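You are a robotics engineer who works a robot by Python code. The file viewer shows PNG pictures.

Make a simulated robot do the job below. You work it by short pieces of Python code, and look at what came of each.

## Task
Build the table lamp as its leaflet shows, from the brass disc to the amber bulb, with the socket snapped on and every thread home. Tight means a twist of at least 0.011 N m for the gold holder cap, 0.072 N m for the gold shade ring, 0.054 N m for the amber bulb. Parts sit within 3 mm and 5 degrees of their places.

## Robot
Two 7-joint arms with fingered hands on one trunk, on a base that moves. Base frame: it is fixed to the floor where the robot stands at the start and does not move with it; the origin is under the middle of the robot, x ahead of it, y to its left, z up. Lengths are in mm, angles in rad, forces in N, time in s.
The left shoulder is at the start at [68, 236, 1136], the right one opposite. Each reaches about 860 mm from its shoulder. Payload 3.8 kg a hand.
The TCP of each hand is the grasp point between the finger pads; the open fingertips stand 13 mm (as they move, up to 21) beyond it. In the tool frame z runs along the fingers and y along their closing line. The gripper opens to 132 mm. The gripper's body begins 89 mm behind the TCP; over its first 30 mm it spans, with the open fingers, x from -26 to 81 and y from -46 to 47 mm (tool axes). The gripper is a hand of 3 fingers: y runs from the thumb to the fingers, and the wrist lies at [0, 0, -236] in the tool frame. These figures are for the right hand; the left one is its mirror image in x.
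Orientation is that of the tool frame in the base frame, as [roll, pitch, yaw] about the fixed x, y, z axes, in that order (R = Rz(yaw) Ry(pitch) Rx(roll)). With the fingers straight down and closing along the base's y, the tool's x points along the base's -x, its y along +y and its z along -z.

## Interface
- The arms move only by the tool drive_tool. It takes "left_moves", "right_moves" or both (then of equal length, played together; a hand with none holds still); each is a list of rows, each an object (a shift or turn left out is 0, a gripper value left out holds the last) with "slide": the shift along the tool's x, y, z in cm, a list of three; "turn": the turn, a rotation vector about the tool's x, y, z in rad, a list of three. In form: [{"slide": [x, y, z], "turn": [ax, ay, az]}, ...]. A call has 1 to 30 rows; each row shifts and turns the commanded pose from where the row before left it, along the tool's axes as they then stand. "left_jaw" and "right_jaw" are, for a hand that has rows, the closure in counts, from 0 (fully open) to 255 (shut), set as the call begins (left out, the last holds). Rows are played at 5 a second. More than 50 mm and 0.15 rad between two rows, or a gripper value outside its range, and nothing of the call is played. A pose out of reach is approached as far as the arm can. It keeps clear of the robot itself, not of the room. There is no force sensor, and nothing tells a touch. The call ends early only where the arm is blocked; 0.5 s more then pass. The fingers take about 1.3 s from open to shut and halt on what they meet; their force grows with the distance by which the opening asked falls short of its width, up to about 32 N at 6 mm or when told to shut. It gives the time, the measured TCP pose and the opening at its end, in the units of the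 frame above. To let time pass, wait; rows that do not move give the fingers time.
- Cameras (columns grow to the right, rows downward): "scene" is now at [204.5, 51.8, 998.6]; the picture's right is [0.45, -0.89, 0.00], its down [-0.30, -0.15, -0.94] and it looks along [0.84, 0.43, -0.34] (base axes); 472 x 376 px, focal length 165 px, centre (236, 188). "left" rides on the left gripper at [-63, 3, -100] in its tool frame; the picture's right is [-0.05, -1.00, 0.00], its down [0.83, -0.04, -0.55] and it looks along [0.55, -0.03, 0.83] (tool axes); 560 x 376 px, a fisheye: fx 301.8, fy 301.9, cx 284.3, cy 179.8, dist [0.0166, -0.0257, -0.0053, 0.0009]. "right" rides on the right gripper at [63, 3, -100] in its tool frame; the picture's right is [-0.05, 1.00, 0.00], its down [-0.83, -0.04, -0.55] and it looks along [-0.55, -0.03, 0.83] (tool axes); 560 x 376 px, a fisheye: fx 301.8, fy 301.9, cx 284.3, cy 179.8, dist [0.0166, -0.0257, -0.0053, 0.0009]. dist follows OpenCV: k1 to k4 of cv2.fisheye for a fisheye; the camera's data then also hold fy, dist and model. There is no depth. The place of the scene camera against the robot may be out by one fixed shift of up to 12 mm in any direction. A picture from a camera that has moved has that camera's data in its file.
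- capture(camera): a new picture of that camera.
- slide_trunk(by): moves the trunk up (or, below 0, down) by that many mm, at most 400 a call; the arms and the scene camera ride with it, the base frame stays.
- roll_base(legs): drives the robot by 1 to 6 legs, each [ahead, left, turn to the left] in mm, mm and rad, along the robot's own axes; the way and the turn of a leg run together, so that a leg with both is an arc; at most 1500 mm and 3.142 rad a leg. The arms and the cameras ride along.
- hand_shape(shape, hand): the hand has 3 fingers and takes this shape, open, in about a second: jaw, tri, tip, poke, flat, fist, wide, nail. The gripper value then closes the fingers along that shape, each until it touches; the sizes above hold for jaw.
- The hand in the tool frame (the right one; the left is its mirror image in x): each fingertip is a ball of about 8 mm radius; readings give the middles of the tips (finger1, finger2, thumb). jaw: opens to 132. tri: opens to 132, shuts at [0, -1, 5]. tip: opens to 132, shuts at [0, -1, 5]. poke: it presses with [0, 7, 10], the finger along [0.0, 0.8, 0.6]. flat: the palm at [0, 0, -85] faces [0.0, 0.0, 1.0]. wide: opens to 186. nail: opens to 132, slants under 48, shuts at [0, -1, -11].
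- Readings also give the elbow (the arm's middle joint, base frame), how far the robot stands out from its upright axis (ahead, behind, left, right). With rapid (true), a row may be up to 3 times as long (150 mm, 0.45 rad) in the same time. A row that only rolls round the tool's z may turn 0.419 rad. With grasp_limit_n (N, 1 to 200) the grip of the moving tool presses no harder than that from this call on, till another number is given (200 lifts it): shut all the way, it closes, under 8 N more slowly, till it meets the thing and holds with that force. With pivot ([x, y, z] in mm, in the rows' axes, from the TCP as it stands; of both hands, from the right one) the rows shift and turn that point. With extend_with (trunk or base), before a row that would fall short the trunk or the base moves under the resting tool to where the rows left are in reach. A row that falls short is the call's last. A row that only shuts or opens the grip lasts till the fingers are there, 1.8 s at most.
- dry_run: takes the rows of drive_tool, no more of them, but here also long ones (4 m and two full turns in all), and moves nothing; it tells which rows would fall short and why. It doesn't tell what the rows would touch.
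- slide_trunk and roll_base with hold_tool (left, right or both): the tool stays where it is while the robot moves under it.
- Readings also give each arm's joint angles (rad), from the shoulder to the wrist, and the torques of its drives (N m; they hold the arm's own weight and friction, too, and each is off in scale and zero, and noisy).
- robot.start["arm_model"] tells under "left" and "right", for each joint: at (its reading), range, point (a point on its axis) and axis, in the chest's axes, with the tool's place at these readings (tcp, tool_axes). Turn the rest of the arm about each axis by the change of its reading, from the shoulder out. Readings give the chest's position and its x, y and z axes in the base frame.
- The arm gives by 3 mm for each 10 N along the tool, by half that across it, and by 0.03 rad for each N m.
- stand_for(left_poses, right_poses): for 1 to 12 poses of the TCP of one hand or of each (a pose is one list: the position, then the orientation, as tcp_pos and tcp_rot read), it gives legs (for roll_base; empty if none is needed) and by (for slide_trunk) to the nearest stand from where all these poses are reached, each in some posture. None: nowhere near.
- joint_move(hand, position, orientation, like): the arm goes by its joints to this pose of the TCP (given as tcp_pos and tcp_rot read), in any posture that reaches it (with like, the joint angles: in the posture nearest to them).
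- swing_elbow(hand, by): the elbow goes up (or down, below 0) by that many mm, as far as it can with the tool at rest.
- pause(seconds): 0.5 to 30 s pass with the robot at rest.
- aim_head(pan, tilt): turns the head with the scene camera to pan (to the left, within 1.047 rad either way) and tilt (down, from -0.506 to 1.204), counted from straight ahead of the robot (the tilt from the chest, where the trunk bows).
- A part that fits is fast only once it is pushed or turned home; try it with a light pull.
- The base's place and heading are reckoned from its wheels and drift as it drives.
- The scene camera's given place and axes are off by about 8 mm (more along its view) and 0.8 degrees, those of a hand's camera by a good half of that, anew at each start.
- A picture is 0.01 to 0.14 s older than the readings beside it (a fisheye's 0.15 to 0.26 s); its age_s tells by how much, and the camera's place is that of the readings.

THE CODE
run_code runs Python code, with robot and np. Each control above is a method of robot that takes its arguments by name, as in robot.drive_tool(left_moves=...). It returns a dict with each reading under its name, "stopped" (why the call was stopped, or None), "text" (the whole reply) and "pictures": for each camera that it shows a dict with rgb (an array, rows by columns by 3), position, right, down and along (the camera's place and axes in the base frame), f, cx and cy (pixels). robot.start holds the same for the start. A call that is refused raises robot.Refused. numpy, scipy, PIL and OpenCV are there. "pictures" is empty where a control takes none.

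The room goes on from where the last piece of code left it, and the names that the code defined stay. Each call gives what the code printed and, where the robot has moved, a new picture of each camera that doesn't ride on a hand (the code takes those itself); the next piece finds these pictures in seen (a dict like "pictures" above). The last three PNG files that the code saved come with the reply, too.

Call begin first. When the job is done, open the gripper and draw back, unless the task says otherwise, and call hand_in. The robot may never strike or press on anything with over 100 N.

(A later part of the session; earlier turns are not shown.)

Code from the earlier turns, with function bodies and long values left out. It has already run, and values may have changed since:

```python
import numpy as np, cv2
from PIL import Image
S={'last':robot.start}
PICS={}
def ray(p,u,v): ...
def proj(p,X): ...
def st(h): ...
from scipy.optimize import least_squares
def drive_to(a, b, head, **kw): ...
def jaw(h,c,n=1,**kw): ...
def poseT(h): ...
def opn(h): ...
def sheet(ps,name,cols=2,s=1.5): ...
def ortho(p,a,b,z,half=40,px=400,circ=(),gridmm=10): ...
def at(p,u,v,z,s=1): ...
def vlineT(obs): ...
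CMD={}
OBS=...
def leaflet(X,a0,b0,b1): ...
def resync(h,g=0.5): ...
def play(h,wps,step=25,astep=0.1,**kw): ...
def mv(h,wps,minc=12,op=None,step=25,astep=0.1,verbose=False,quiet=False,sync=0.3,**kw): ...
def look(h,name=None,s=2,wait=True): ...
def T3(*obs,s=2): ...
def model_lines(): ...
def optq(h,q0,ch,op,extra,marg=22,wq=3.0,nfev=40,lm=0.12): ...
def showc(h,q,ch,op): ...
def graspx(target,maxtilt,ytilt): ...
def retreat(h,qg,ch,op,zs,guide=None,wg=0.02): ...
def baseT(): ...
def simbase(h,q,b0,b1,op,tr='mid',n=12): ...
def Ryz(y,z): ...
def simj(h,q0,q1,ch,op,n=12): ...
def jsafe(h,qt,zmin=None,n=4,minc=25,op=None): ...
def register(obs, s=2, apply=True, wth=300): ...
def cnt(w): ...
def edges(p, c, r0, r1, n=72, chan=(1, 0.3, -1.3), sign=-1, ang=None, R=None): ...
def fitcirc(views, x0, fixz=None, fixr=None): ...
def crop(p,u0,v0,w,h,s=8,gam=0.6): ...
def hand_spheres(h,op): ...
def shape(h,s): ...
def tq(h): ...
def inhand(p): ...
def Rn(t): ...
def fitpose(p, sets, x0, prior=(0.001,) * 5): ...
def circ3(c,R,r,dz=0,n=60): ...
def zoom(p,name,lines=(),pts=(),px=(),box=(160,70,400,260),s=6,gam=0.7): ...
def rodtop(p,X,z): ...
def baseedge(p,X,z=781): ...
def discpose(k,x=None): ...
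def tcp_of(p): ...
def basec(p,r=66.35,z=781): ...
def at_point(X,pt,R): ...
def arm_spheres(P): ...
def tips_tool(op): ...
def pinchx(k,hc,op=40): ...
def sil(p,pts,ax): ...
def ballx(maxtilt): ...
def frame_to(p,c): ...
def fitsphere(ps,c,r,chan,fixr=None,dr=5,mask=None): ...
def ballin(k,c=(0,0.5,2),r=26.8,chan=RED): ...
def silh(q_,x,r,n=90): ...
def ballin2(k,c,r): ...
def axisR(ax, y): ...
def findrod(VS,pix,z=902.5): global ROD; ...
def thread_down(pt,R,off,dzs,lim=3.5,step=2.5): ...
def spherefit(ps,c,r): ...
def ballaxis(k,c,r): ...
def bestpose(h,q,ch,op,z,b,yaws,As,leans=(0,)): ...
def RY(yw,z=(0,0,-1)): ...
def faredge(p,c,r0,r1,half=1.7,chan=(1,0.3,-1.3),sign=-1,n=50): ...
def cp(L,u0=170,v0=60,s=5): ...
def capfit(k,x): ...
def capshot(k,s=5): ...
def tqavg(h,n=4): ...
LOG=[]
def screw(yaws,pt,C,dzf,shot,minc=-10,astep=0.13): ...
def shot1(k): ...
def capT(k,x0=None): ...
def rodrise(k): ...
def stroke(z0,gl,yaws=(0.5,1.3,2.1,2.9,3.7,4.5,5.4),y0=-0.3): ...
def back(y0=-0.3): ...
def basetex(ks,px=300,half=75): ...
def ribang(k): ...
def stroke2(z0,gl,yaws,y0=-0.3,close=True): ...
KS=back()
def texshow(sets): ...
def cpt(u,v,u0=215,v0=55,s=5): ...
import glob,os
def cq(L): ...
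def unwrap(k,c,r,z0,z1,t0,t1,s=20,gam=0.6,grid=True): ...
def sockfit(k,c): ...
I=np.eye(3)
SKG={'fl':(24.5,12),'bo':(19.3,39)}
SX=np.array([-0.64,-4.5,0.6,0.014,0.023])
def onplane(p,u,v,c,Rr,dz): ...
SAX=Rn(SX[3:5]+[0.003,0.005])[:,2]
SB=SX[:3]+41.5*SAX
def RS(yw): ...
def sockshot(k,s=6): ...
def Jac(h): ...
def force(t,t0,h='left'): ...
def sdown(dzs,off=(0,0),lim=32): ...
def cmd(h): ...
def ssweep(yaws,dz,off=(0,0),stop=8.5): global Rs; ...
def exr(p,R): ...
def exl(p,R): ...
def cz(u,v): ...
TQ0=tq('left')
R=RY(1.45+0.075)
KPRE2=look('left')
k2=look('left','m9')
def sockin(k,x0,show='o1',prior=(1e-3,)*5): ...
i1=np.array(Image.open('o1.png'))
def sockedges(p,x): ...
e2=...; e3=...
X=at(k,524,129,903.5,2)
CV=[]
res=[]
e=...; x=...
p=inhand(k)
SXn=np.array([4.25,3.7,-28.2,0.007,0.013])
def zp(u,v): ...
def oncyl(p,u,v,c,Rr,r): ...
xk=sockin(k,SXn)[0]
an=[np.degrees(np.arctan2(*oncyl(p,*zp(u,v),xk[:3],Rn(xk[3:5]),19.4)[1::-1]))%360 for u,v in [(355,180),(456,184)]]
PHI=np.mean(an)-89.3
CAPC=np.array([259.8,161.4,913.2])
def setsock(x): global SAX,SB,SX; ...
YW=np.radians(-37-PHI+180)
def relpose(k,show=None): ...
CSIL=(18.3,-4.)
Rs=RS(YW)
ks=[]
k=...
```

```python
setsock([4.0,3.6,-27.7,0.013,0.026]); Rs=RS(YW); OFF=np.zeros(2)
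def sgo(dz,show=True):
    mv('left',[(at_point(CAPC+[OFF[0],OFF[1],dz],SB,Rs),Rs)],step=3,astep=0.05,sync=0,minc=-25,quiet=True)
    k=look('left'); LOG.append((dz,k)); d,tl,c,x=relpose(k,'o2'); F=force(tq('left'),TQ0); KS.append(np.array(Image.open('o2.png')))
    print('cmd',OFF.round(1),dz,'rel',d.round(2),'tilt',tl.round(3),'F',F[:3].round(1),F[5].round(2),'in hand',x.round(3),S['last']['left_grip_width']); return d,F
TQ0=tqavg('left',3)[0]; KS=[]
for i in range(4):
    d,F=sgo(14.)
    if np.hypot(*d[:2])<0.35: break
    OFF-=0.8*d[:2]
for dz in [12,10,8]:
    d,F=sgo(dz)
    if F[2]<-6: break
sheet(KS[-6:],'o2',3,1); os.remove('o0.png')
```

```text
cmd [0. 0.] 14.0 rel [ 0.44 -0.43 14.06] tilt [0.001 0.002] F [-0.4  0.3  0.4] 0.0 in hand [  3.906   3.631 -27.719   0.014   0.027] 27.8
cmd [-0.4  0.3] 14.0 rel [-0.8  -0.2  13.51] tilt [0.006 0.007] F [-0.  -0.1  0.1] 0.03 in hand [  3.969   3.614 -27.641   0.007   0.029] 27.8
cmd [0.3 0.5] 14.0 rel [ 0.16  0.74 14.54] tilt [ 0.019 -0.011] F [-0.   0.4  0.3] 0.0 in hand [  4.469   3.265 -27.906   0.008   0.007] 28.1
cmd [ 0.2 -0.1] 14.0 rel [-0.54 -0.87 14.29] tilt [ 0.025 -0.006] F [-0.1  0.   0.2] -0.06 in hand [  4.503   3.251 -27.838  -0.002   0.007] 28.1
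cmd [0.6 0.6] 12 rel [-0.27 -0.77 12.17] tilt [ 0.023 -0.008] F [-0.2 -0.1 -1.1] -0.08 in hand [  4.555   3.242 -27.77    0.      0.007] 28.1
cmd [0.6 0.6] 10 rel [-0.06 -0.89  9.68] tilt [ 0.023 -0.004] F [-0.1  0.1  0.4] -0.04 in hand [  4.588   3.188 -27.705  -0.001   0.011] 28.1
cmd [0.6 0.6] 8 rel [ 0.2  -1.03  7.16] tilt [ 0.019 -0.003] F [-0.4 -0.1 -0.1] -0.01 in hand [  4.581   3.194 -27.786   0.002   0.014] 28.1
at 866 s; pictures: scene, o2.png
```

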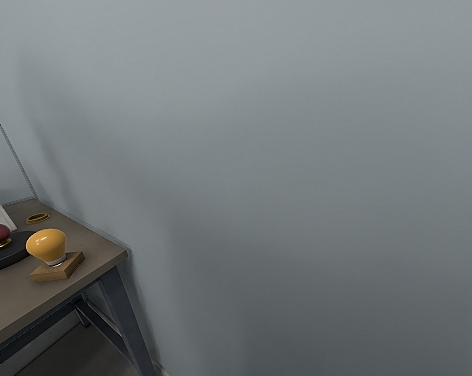

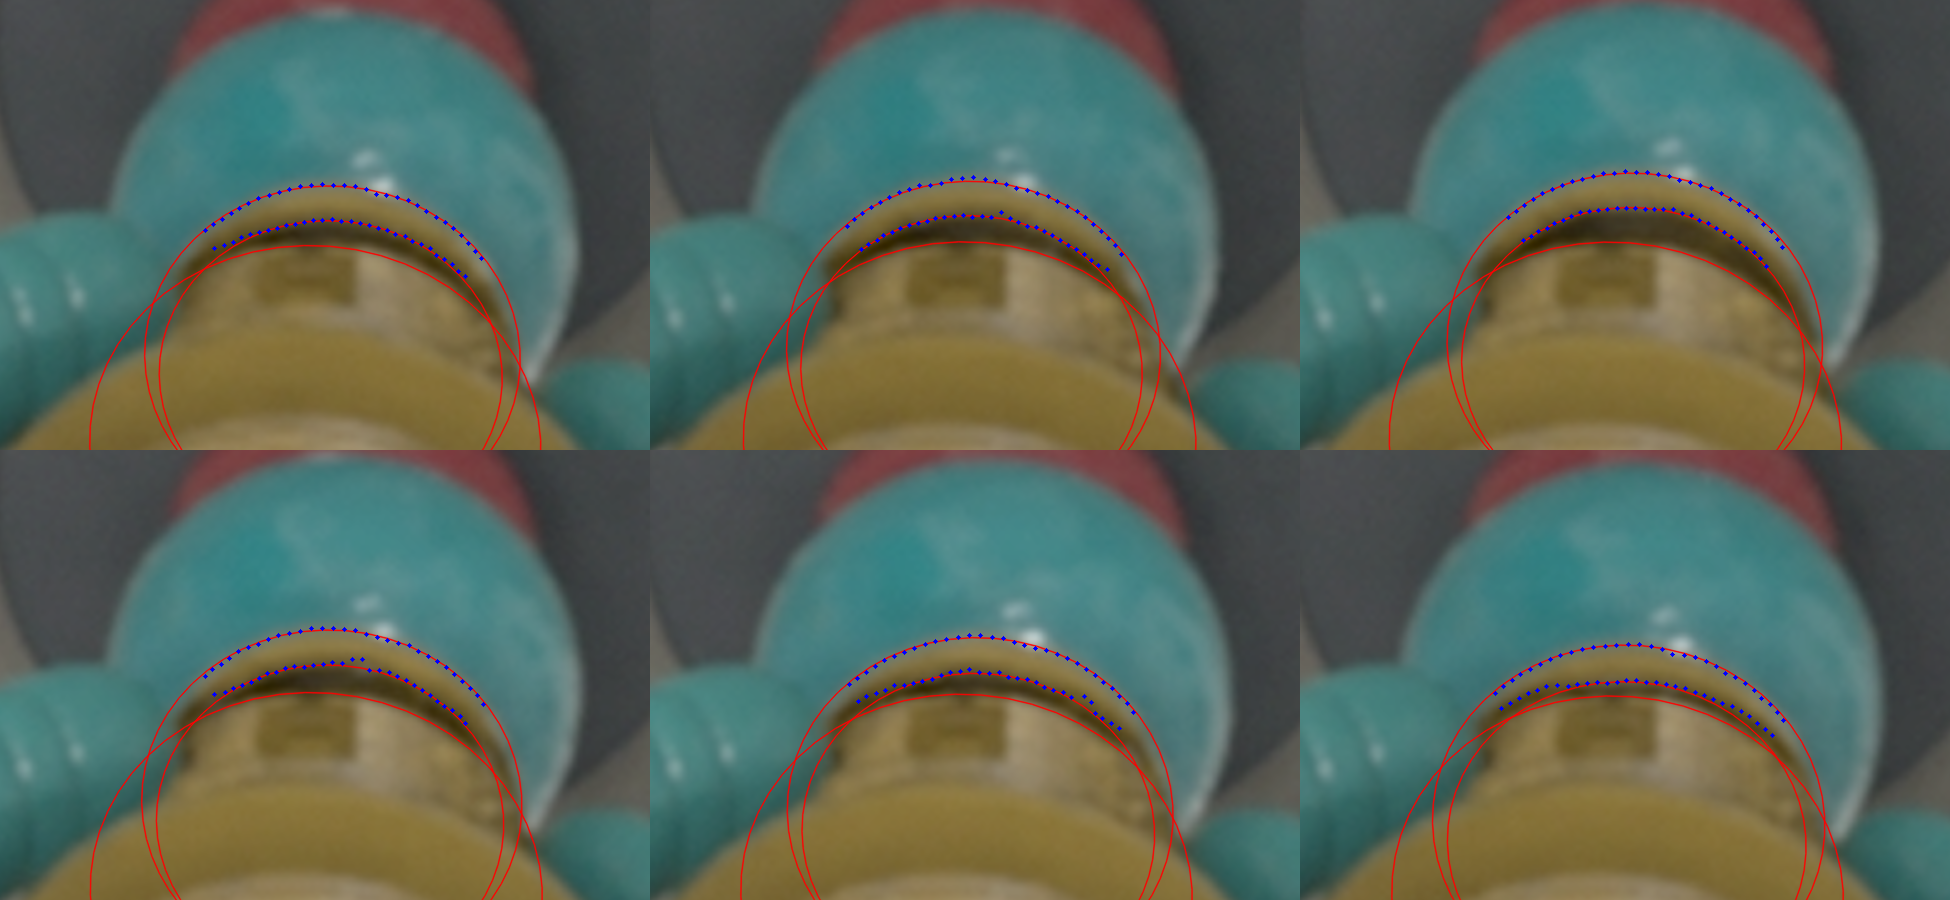

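```python
KS=[]; OFF=np.array([0.6,0.9])
for dz in [6,4,2,0,-2,-4,-6]:
    d,F=sgo(dz)
    if F[2]<-16: break
sheet(KS[-6:],'o2',3,1); os.remove('o0.png')
```

```text
cmd [0.6 0.9] 6 rel [2.09 0.29 4.98] tilt [ 0.006 -0.025] F [-0.3  0.2 -0. ] -0.02 in hand [  4.471   3.243 -27.869   0.025   0.003] 28.1
cmd [0.6 0.9] 4 rel [2.05 0.63 4.2 ] tilt [-0.002 -0.031] F [-0.2  0.5  0.6] 0.01 in hand [  4.737   3.203 -27.443   0.035   0.002] 28.1
cmd [0.6 0.9] 2 rel [-0.49  1.79  1.67] tilt [ 0.049 -0.053] F [-0.4  0.5  0.2] 0.02 in hand [  4.363   3.275 -27.354   0.006  -0.046] 28.1
cmd [0.6 0.9] 0 rel [ 0.23  1.04 -0.83] tilt [ 0.048 -0.049] F [-0.1  0.4 -1.1] 0.0 in hand [  4.875   3.24  -26.646   0.004  -0.041] 28.1
cmd [0.6 0.9] -2 rel [ 0.33  0.75 -0.8 ] tilt [ 0.023 -0.016] F [-0.3  1.3 -1.1] 0.01 in hand [  3.876   3.247 -28.276   0.005   0.002] 28.1
cmd [0.6 0.9] -4 rel [ 0.21  0.9  -0.66] tilt [ 0.012 -0.018] F [ 0.1  0.7 -2.9] 0.02 in hand [  3.577   3.475 -28.8     0.014   0.005] 28.2
cmd [0.6 0.9] -6 rel [ 0.21 -0.1  -5.02] tilt [ 0.039 -0.054] F [ 1.5  0.  -5. ] -0.03 in hand [  7.066   3.3   -25.189   0.015  -0.041] 28.0
at 873 s; pictures: scene, o2.png
```

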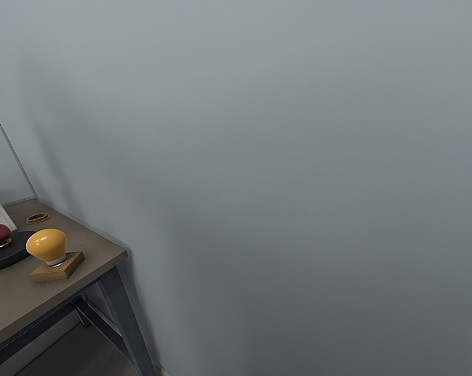

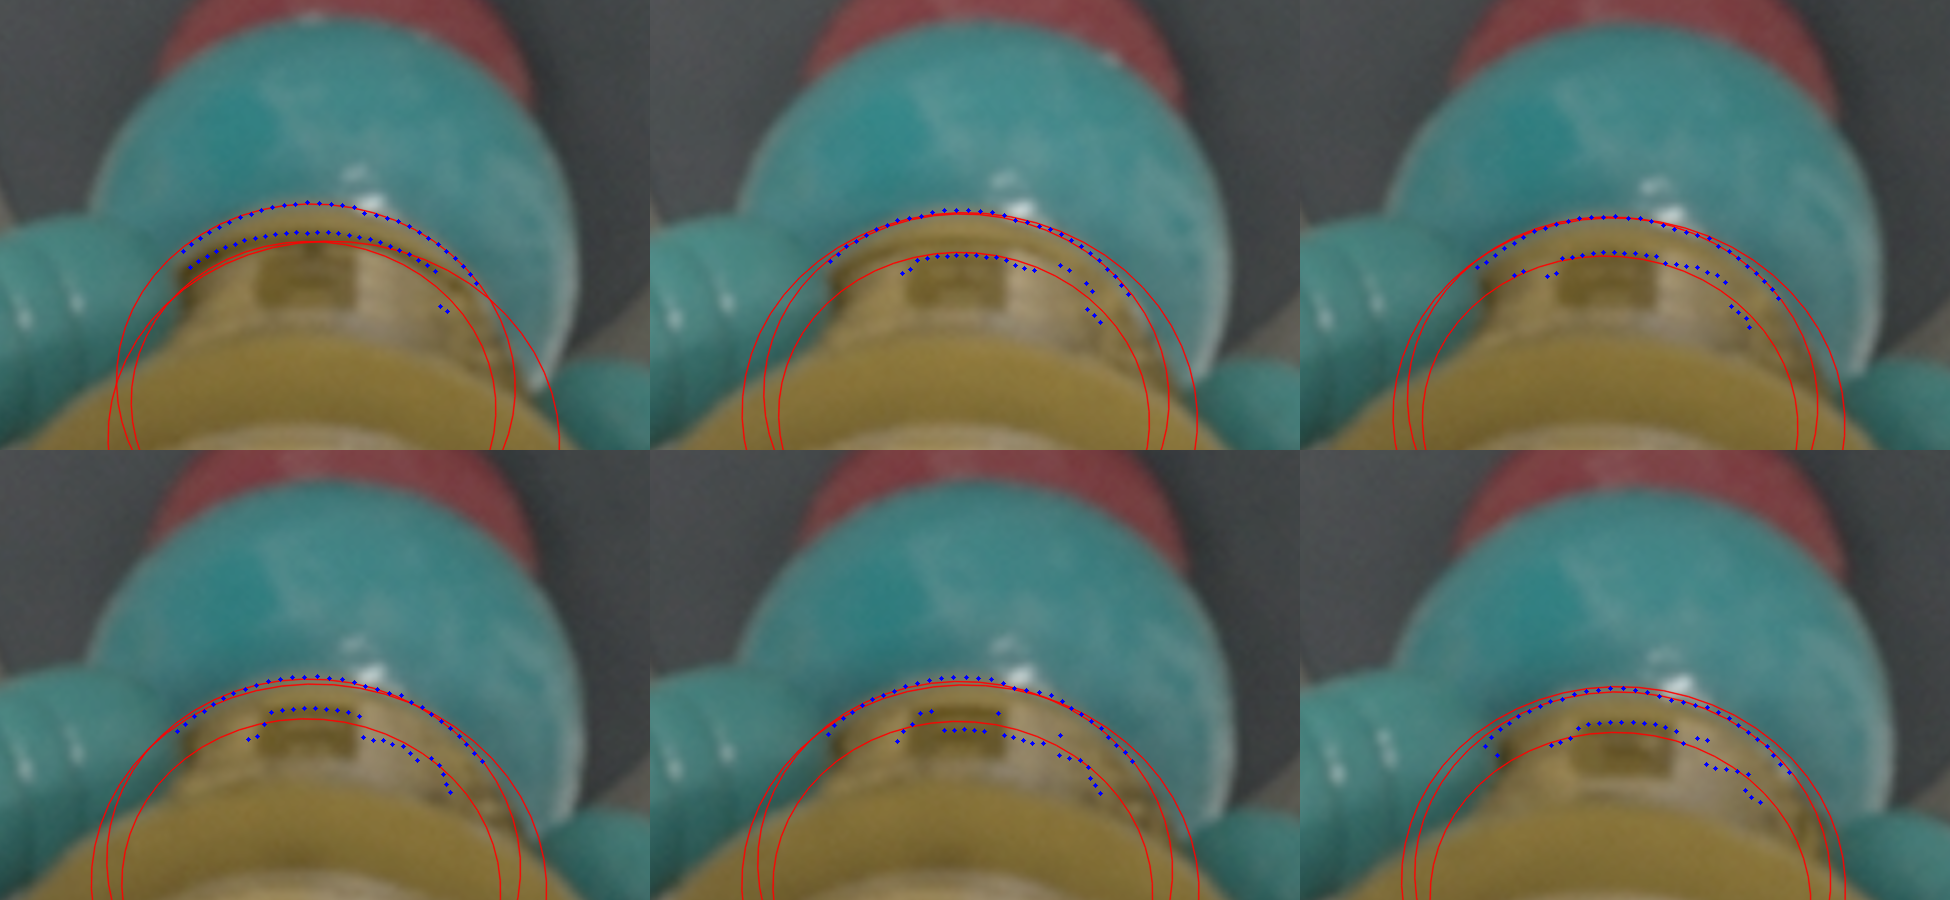

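```python
k=look('left','m11'); print(poseT('left')[0],cmd('left')[0]); 
for kk in [LOG[-3][1],LOG[-2][1],k]:
    p=inhand(kk); x=np.array([4.5,3.2,-28,0,0.])
    P,Rm=tcp_of(kk); dn=Rm.T@[0,0,-1.]; x[3:5]=[-dn[1],dn[0]]
    for it in range(4):
        e1,e2,e3=sockedges(p,x); x,e=fitpose(p,[(e1,16.55,0),(e2,*SKG['fl'])],x,prior=(1e-3,1e-3,1e-3,100,100))
    print(x,e,P,P+Rm@x[:3])
print(force(tqavg('left',3)[0],TQ0))
```

```text
[259.515 166.712 925.   ] [260.409 168.025 921.569]
[  4.086   3.23  -28.034   0.016   0.012] 0.13 [260.374 167.556 926.179] [260.783 161.96  954.136]
[  3.857   3.466 -28.447   0.017   0.016] 0.1 [260.437 167.467 925.789] [260.481 161.926 954.17 ]
[  5.925   3.219 -26.801   0.031  -0.054] 0.17 [260.006 166.823 925.034] [261.419 159.803 951.726]
[ 1.635  0.021 -5.252 -0.005  0.001  0.018]
at 875 s; pictures: scene, m11.png
```

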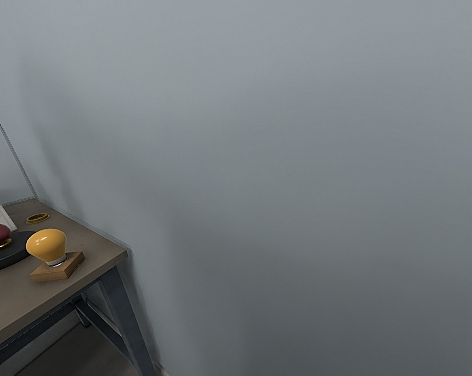

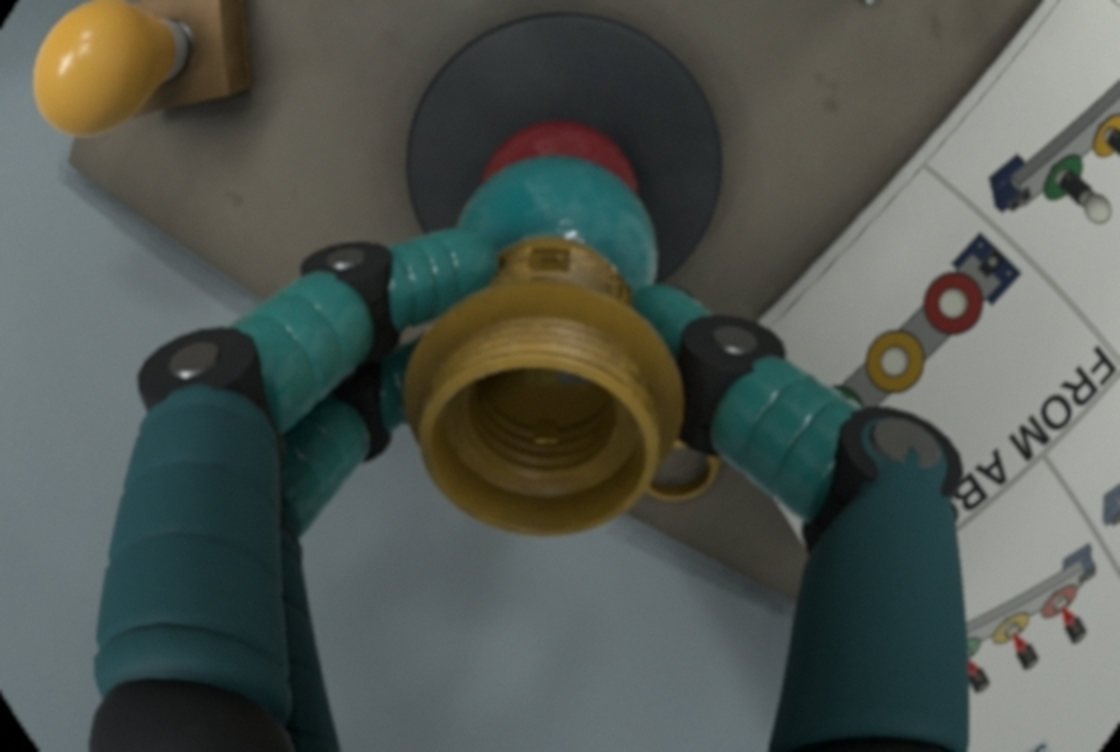

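```python
mv('left',[(cmd('left')[0]+[0,0,3],Rs)],step=3,sync=0,minc=-25)
jaw('left',125,grasp_limit_n=200)
R=RY(YW); mv('left',[(np.array([260.2,163,945.]),R),(np.array([260.2,162,975.]),R)],step=10,minc=-25,sync=0.5)
def socktop(k,c=None):
    x=np.array([260.2,161.6,954,0,0.]) if c is None else np.r_[c,0,0]
    for it in range(4):
        e1=edges(k,x[:3],15.2,17.7,n=72,chan=(1,1,-1.4),sign=1); x,e=fitpose(k,[(e1,16.55,0)],x,prior=(1e-3,1e-3,1e-3,100,100))
    return x,e
KA=look('left','m12'); print(socktop(KA))
mv('left',[(at_point([260.2,161.7,955],np.array([0,0,0]),R),R)],step=6,minc=-25,sync=0.3)
KB=look('left'); x,e=socktop(KB); print(x,e)
```

```text
left at [259.2 166.9 925.4] err [-1.2 -1.1  0.8] [-3.  4. -5.] w 28.2 q [ 0.55  2.08 -1.29  1.39 -0.78  1.    1.48] dq 0.01 {'tip-capl': -7, 'fin-capl': -1} 
left at [260.1 162.1 974.8] err [-0.1  0.1 -0.2] [ 3.  0. -5.] w 66.8 q [ 0.56  2.16 -1.22  1.41 -0.8   1.08  1.5 ] dq 0.01 {'tip-capl': 42, 'fin-capl': 52} 
(array([259.992, 162.415, 956.225,   0.039,   0.026]), np.float64(0.04))
left at [260.3 160.1 952.7] err [ 0.1 -1.6 -2.3] [-1.  1.  1.] w 66.8 q [ 0.55  2.13 -1.24  1.42 -0.8   1.03  1.51] dq 0.01 {'tip-capl': 25, 'fin-capl': 34} 
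[260.732 161.865 955.295   0.019   0.024] 0.05
at 881 s; pictures: scene, m12.png
```

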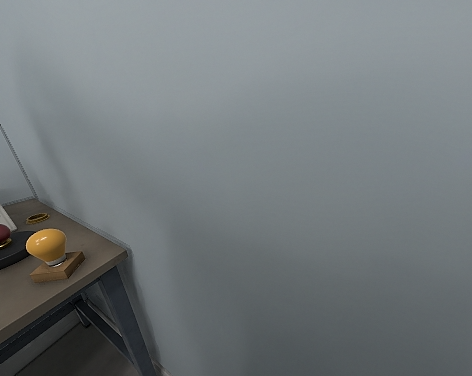

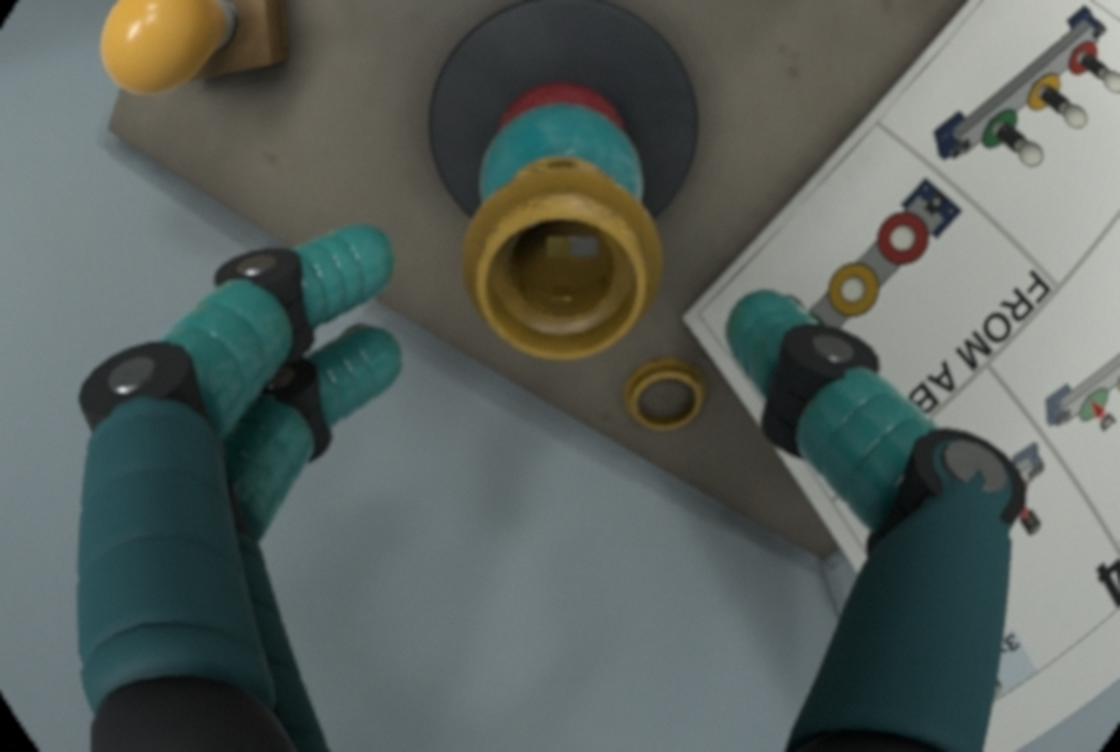

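```python
LC=np.array([260.4,161.9,955.3]); PT0=np.array([0,0,0.])
mv('left',[(LC+[0,0,-0.3],R)],step=3,minc=-25,sync=0.2)
TQ0=tqavg('left',3)[0]
jaw('left',255,n=4,grasp_limit_n=7); jaw('left',255,n=2,grasp_limit_n=20); print(S['last']['left_grip_width'])
KS=[]
def press(dzs,lim,C=None):
    for dz in dzs:
        mv('left',[(LC+[0,0,dz],R)],step=3,minc=-35,sync=0,quiet=True); k=look('left'); F=force(tq('left'),TQ0); x,e=socktop(k); c,_=basec(k)
        P,Rm=poseT('left'); print(dz,'tcp',(P-LC).round(1),'F',F[:3].round(1),'top',x[:3].round(1),'top in hand',(Rm.T@(x[:3]-P)).round(2),'base',c[:2].round(1),S['last']['left_grip_width']); KS.append(crop(k,215,50,140,160,3.4,0.7)); LOG.append((dz,k))
        if abs(F[2])>lim: break
ROD=np.array([260.2,161.7,903.5])
press([-1,-3,-5,-7,-9,-11,-13,-15,-17],26)
sheet(KS[:1]+KS[-7:],'o2',4,1)
```

```text
left at [260.5 161.1 954.6] err [ 0.1 -0.8 -0.4] [-1.  1.  1.] w 66.8 q [ 0.55  2.13 -1.24  1.42 -0.8   1.03  1.51] dq 0.0 {'tip-capl': 26, 'fin-capl': 35} 
31.3
-1 tcp [-1.  -2.1  1.2] F [ 1.9  2.7 -2.7] top [259.2 161.7 956. ] top in hand [-1.65 -0.87  0.52] base [259.6 161.7] 31.5
-3 tcp [-1.  -2.1  1.2] F [ 1.5  3.  -5.9] top [259.3 161.4 955.4] top in hand [-1.3  -0.84  1.07] base [259.6 161.7] 31.3
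-5 tcp [-0.9 -1.9  1.2] F [ 2.9  3.2 -9.8] top [259.6 160.7 955.2] top in hand [-0.64 -0.46  1.33] base [259.5 161. ] 30.7
-7 tcp [-0.9 -2.1  1.1] F [  3.2   1.3 -12.9] top [259.4 161.  955.7] top in hand [-1.02 -0.59  0.68] base [259.5 160.9] 30.8
-9 tcp [-0.9 -2.1  0.9] F [  3.2   0.7 -16.3] top [259.6 160.6 955. ] top in hand [-0.65 -0.59  1.18] base [259.5 160.9] 31.0
-11 tcp [ 0.4 -0.9 -0.9] F [  3.8   0.1 -20.7] top [260.2 161.2 955.6] top in hand [-0.44  0.4  -1.21] base [260.3 161. ] 31.2
-13 tcp [ 0.4 -0.8 -1. ] F [  3.    1.7 -21.1] top [260.4 161.3 954.4] top in hand [-0.4   0.2  -0.09] base [260.4 161.6] 31.3
-15 tcp [ 0.6 -0.7 -1.2] F [  3.2   0.9 -26.8] top [260.1 162.1 955.2] top in hand [-1.25  0.21 -1.13] base [260.2 161.9] 31.7
at 893 s; pictures: scene, o2.png
```

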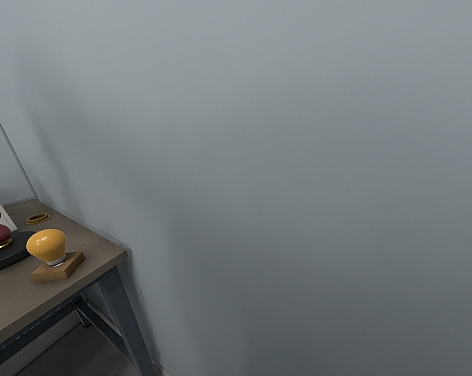

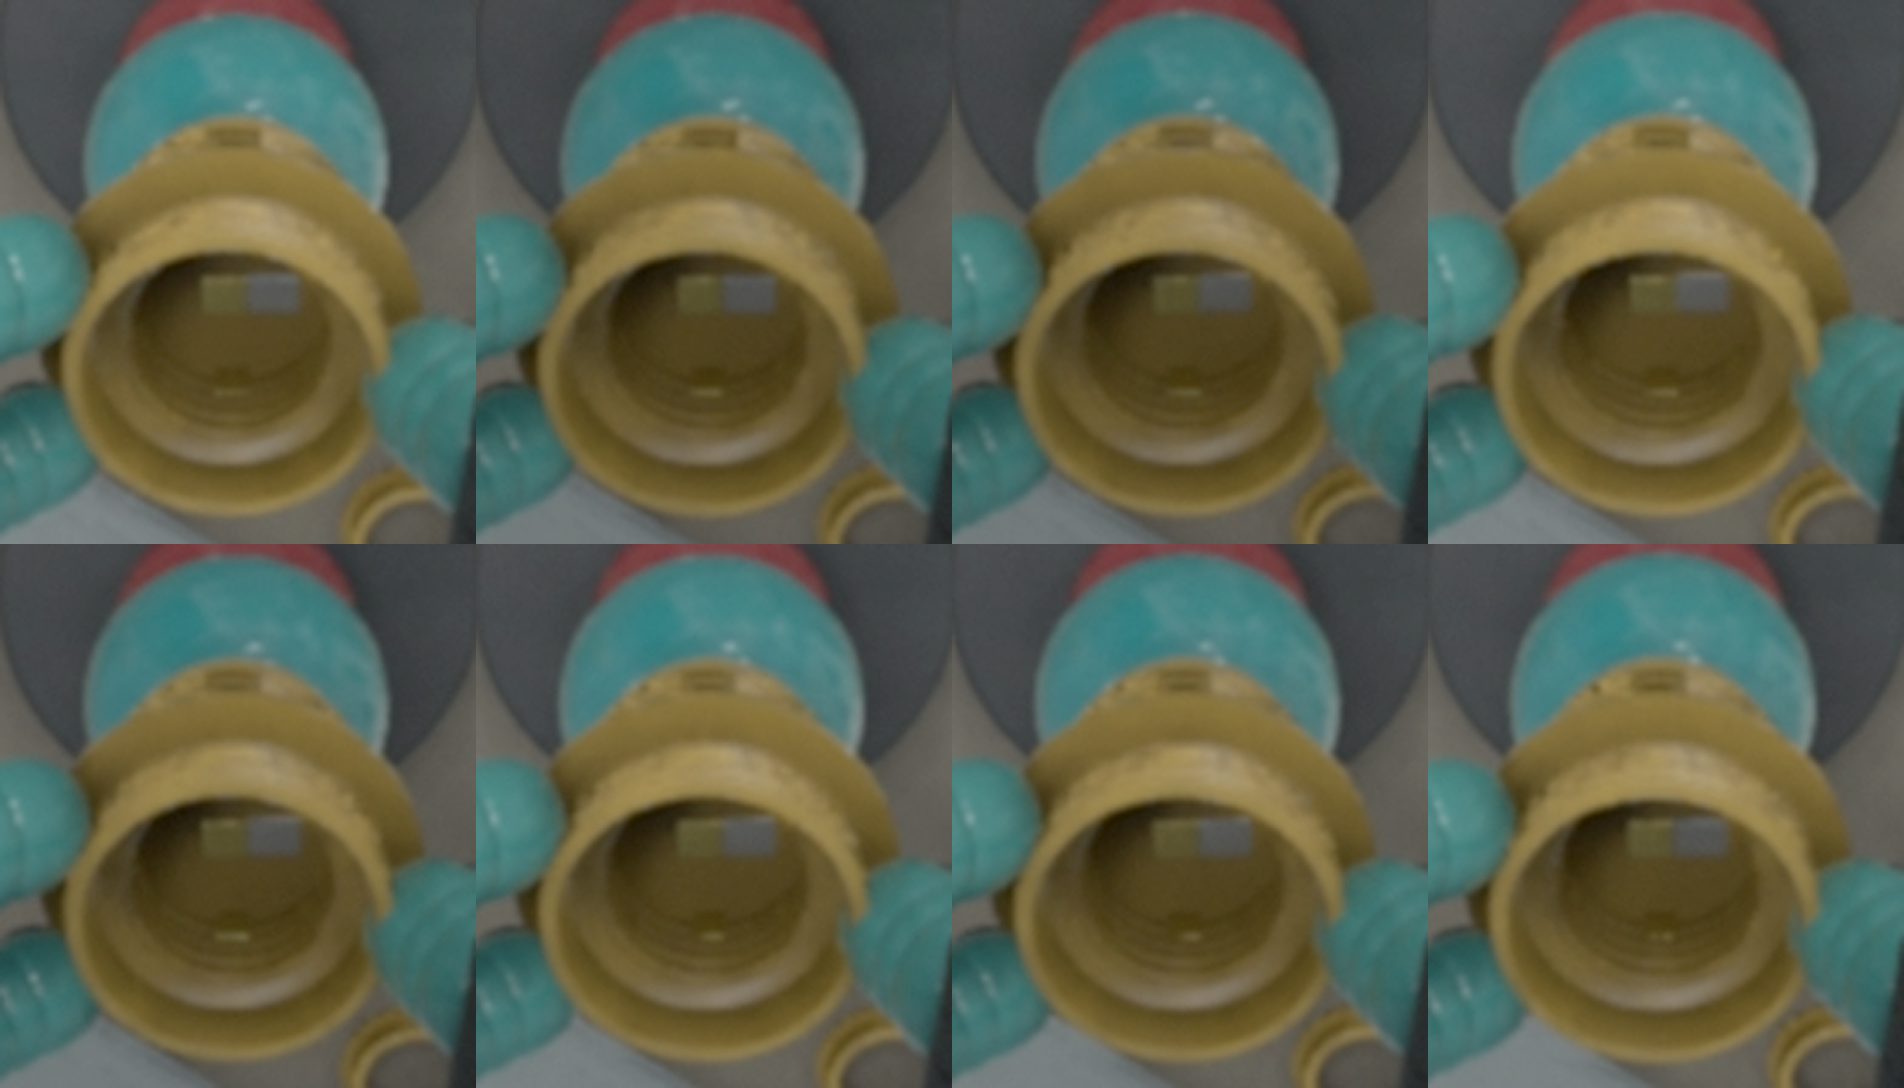

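```python
KS=[]
mv('left',[(LC+[-0.5,-0.8,-4],R)],step=3,minc=-35,sync=0,quiet=True)
LC=np.array([259.9,161.1,955.3])
press([0,2,3.5,5,6.5],6)
sheet(KS,'o2',4,1)
```

```text
0 tcp [ 1.3  0.3 -0.4] F [-1.2  3.7  2. ] top [259.7 162.5 955.2] top in hand [-1.75  0.56 -0.34] base [259.6 162.2] 31.0
2 tcp [ 0.3 -0.7  0.3] F [-1.7  3.7  5.2] top [259.5 161.7 954.8] top in hand [-1.53 -0.18  0.82] base [259.1 161.6] 30.6
3.5 tcp [ 0.1 -0.8  0.4] F [-3.4  3.2  7.8] top [259.8 161.5 955.9] top in hand [-1.09 -0.44 -0.17] base [259.7 161.1] 30.8
at 897 s; pictures: scene, o2.png
```

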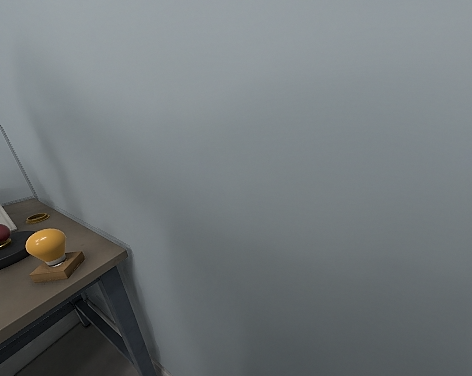

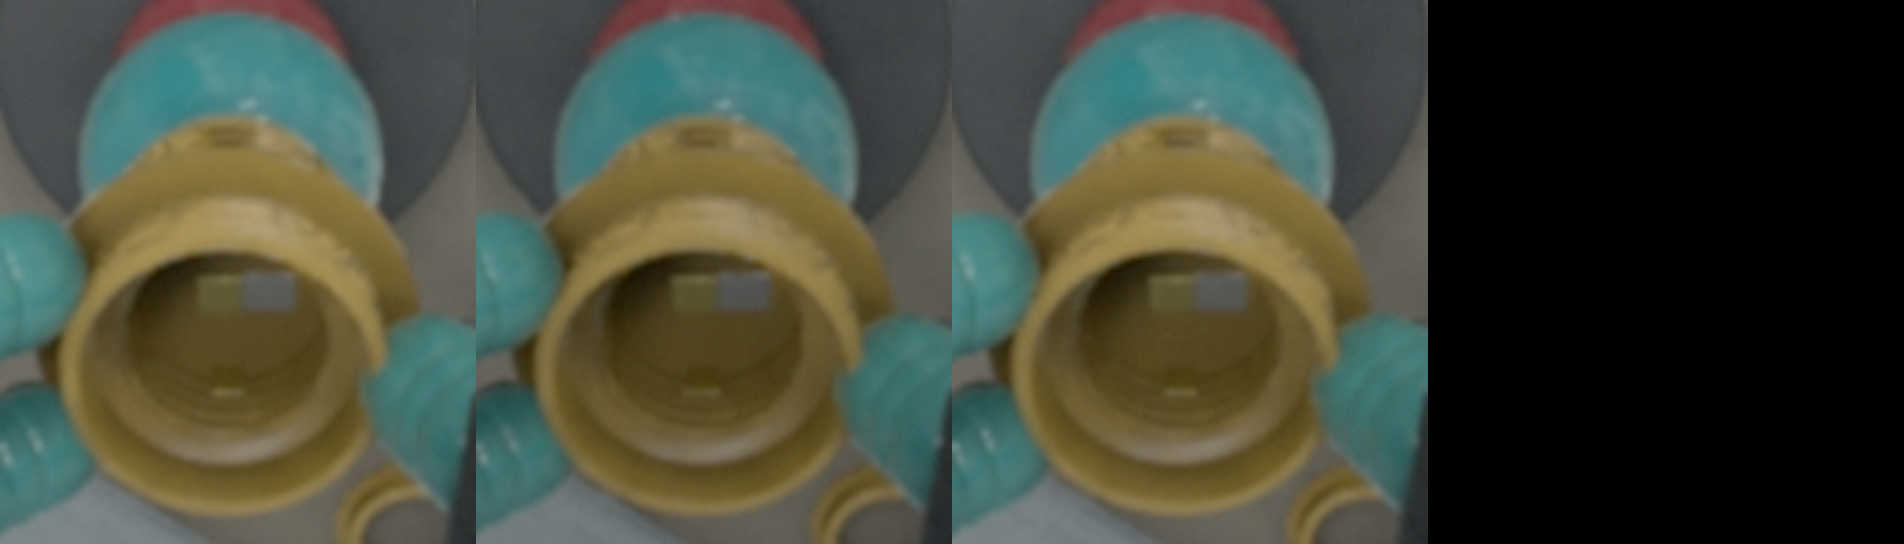

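```python
mv('left',[(LC+[0,0,-1],R)],step=3,minc=-35,sync=0,quiet=True)
jaw('left',125,grasp_limit_n=200)
mv('left',[(LC+[0,0,45],R)],minc=-35,sync=0.5)
OBS['cyl'].pop('capl'); OBS['cyl']['sockl']=(260,161.5,25,890,956)
R2=RY(1.2); P2=np.array([260,161.5,0])+R2@[-75,0,0]+[0,0,960]
mv('left',[(P2+[0,0,40],R2),(P2,R2)],verbose=True)
k=look('left','m13'); uv=proj(k,[260,161.5,915])[0].astype(int); Image.fromarray(crop(k,uv[0]-70,uv[1]-70,140,140,7,0.6)[::-1,::-1]).save('o1.png')
```

```text
left at [ 261.1  161.3 1002.1] err [1.2 0.2 1.8] [-3.  0.  1.] w 67.3 q [ 0.62  2.2  -1.22  1.4  -0.81  1.14  1.51] dq 0.07 {'tip-capl': 69, 'fin-capl': 79} 
 -> [ 233.  231. 1000.] err 0.0 q [ 0.69  2.4  -1.44  1.66 -0.75  0.99  1.2 ] lim 0.17 elb [  41.  410. 1381.] {'tip-sockl': 35, 'fin-sockl': 45, 'cam-yard': 80, 'tip-rod': 89}
 -> [233. 231. 960.] err 0.0 q [ 0.68  2.33 -1.5   1.67 -0.76  0.89  1.21] lim 0.24 elb [  54.  399. 1367.] {'cam-yard': 33, 'fin-yard': 37, 'tip-sockl': 43, 'fin-sockl': 45}
left at [232.3 231.6 962.2] err [-0.5  0.2  2.2] [-2.  4. -0.] w 67.3 q [ 0.66  2.34 -1.49  1.68 -0.74  0.89  1.19] dq 0.02 {'cam-yard': 33, 'fin-yard': 38}
at 902 s; pictures: scene, m13.png, o1.png
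```

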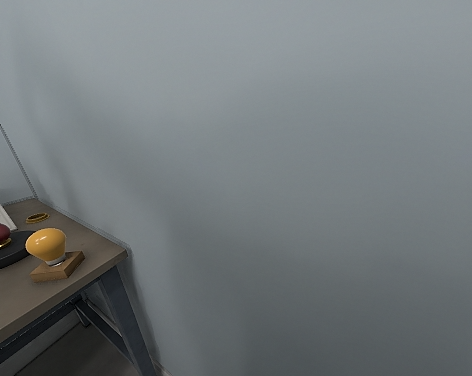

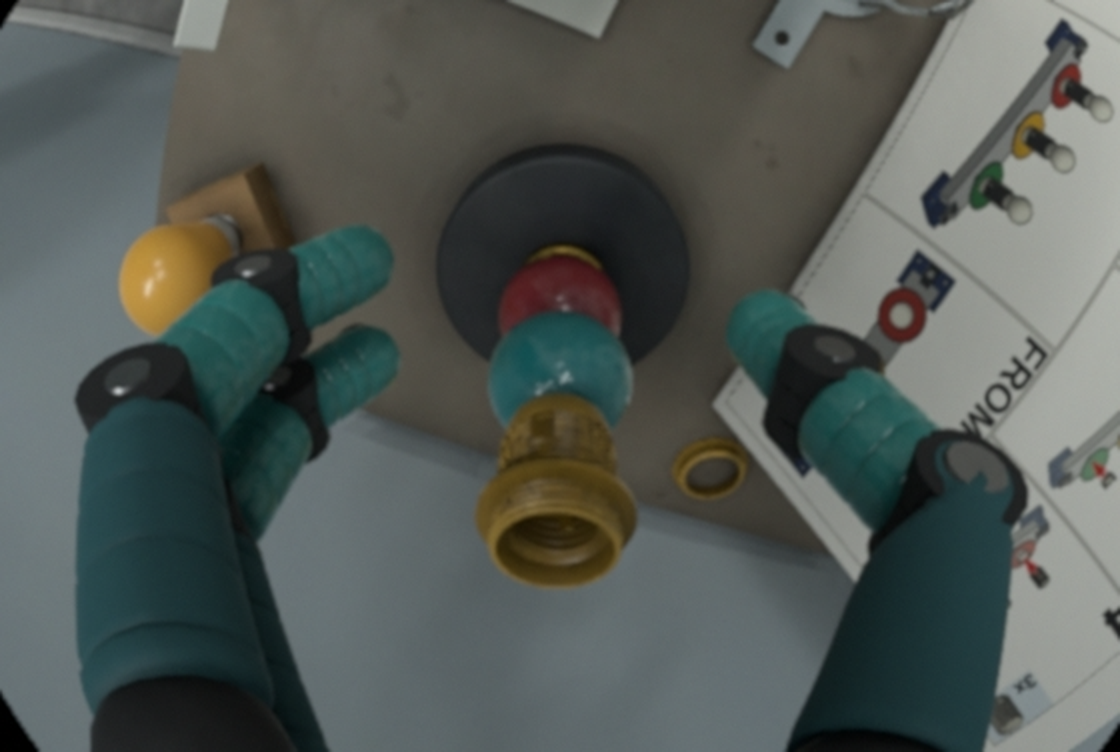

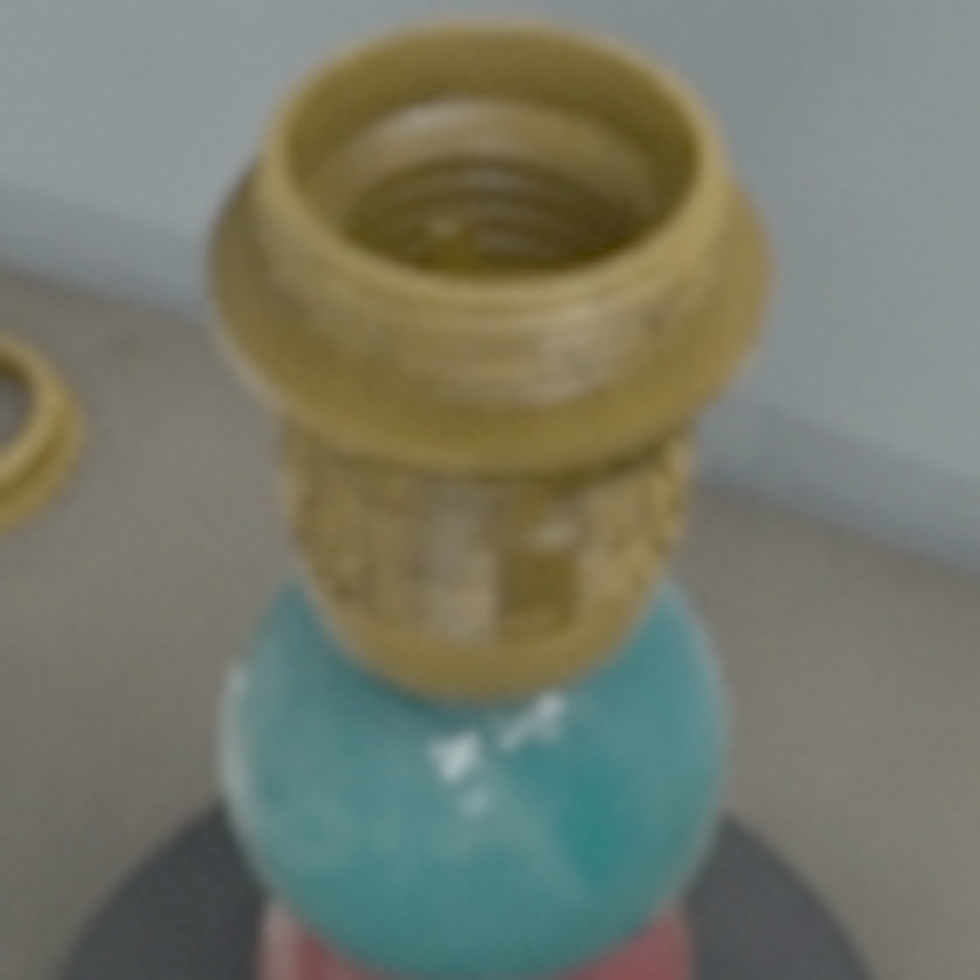

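```python
mv('left',[(P2+[0,0,50],R2),(np.array([262,170,1120.]),RY(1.57))],astep=0.14)
drive_to(-560,1085,-1.6); CMD.clear(); st('left')
k=look('left','n0')
```

```text
left at [ 261.7  170.4 1117.6] err [-0.3  0.4 -2.4] [1. 5. 3.] w 67.3 q [ 0.67  2.29 -1.06  1.26 -0.83  1.46  0.88] dq 0.01 {'box-wallR': 122, 'tip-yard': 122} 
base tab [-560.577 1102.937] head -1.613 chest [-558.64  1120.902 1182.9  ] bow 0.129 out [280.0, 280.0, 790.0, 662.0] trunk [-480.0, 2.0] stop None
left tcp [ 357.   676.7 1118.6] tab [ 148.374  882.21  1118.6  ] rpy [ 3.138  0.    -1.223] w 67.3 q [ 0.672  2.295 -1.063  1.264 -0.826  1.459  0.881] elb [ -53. 1098. 1369.] stop None t 908.2
at 909 s; pictures: scene, n0.png
```

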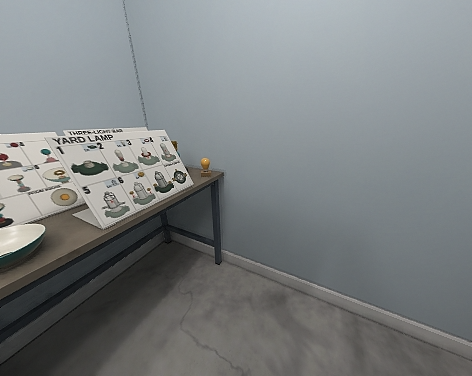

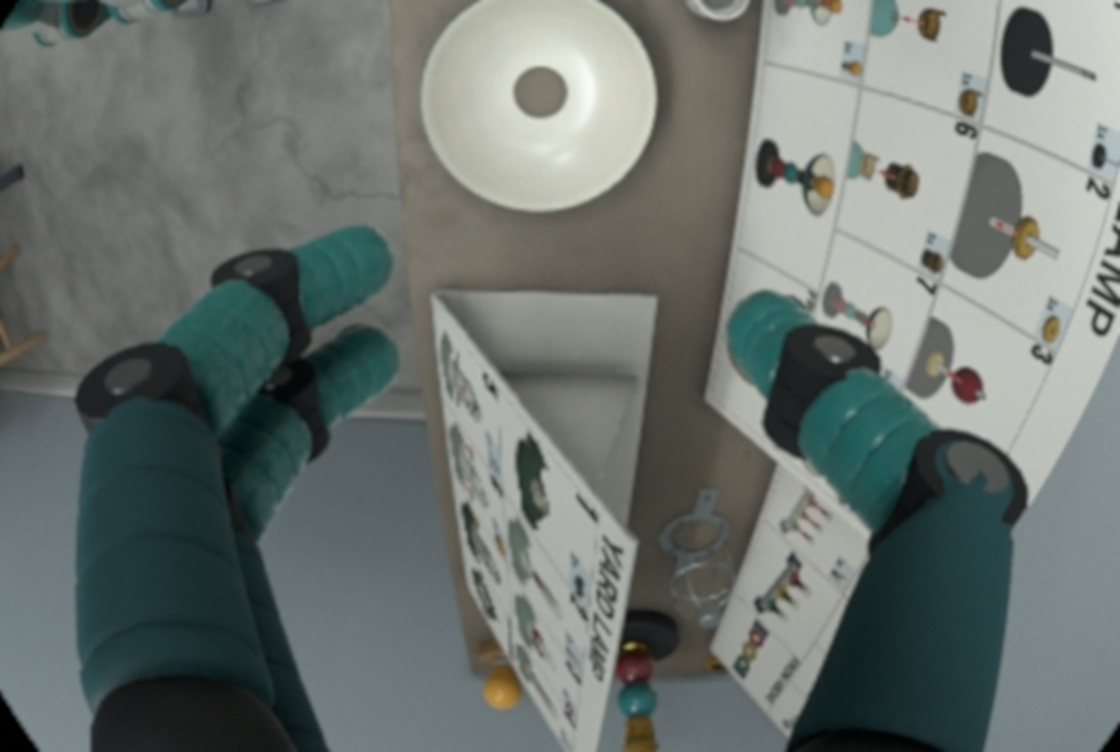

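View /tmp/shapes.png

```text
The path /tmp/shapes.png does not exist. Please provide a valid path.
```

```python
k=PICS['n0']; print(os.getcwd())
print('yard L foot',at(k,432,295,762,2),'tab R foot',at(k,706,401,762,2),'yard top',at(k,636,541,1027,2),'hole',at(k,540,91,762,2))
HV=[k]
c=at(k,540,91,762,2)
for P,yw in [((c[0],c[1]+60,1000),1.57),((c[0]+20,c[1]+30,980),3.0),((c[0]-10,c[1]+10,980),4.7)]:
    mv('left',[(np.array(P,float),RY(yw))],astep=0.14,sync=0.5); HV.append(look('left'))
sheet(HV[1:],'o1',2,1.5)
Image.open('shapes.png').save('o2.png')
```

```text
/workdir/runs/start0
yard L foot [ 37.461 702.861 762.   ] tab R foot [291.886 597.735 762.   ] yard top [ 189.131  709.127 1027.   ] hole [128.044 876.796 762.   ]
left at [127.9 937.6 999.3] err [-0.1  0.8 -0.7] [-1.  3. -4.] w 67.3 q [ 0.7   2.37 -1.44  1.62 -0.75  1.02  0.84] dq 0.02 {'tip-shade': 173, 'fin-shade': 182} 
left at [149.  904.5 980. ] err [ 1.  -2.3  0. ] [ 2.  0. -1.] w 67.3 q [ 0.9   2.22 -1.52  1.47 -0.9   1.1  -0.51] dq 0.03 {'fin-yard': 142, 'tip-shade': 153} 
left at [118.7 886.5 978.8] err [ 0.6 -0.3 -1.2] [ 1. -2. -1.] w 67.3 q [ 1.13  2.24 -1.59  1.59 -1.05  1.15 -2.03] dq 0.03 {'cam-yard': 133, 'tip-shade': 152}
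at 918 s; pictures: scene, o1.png, o2.png
```

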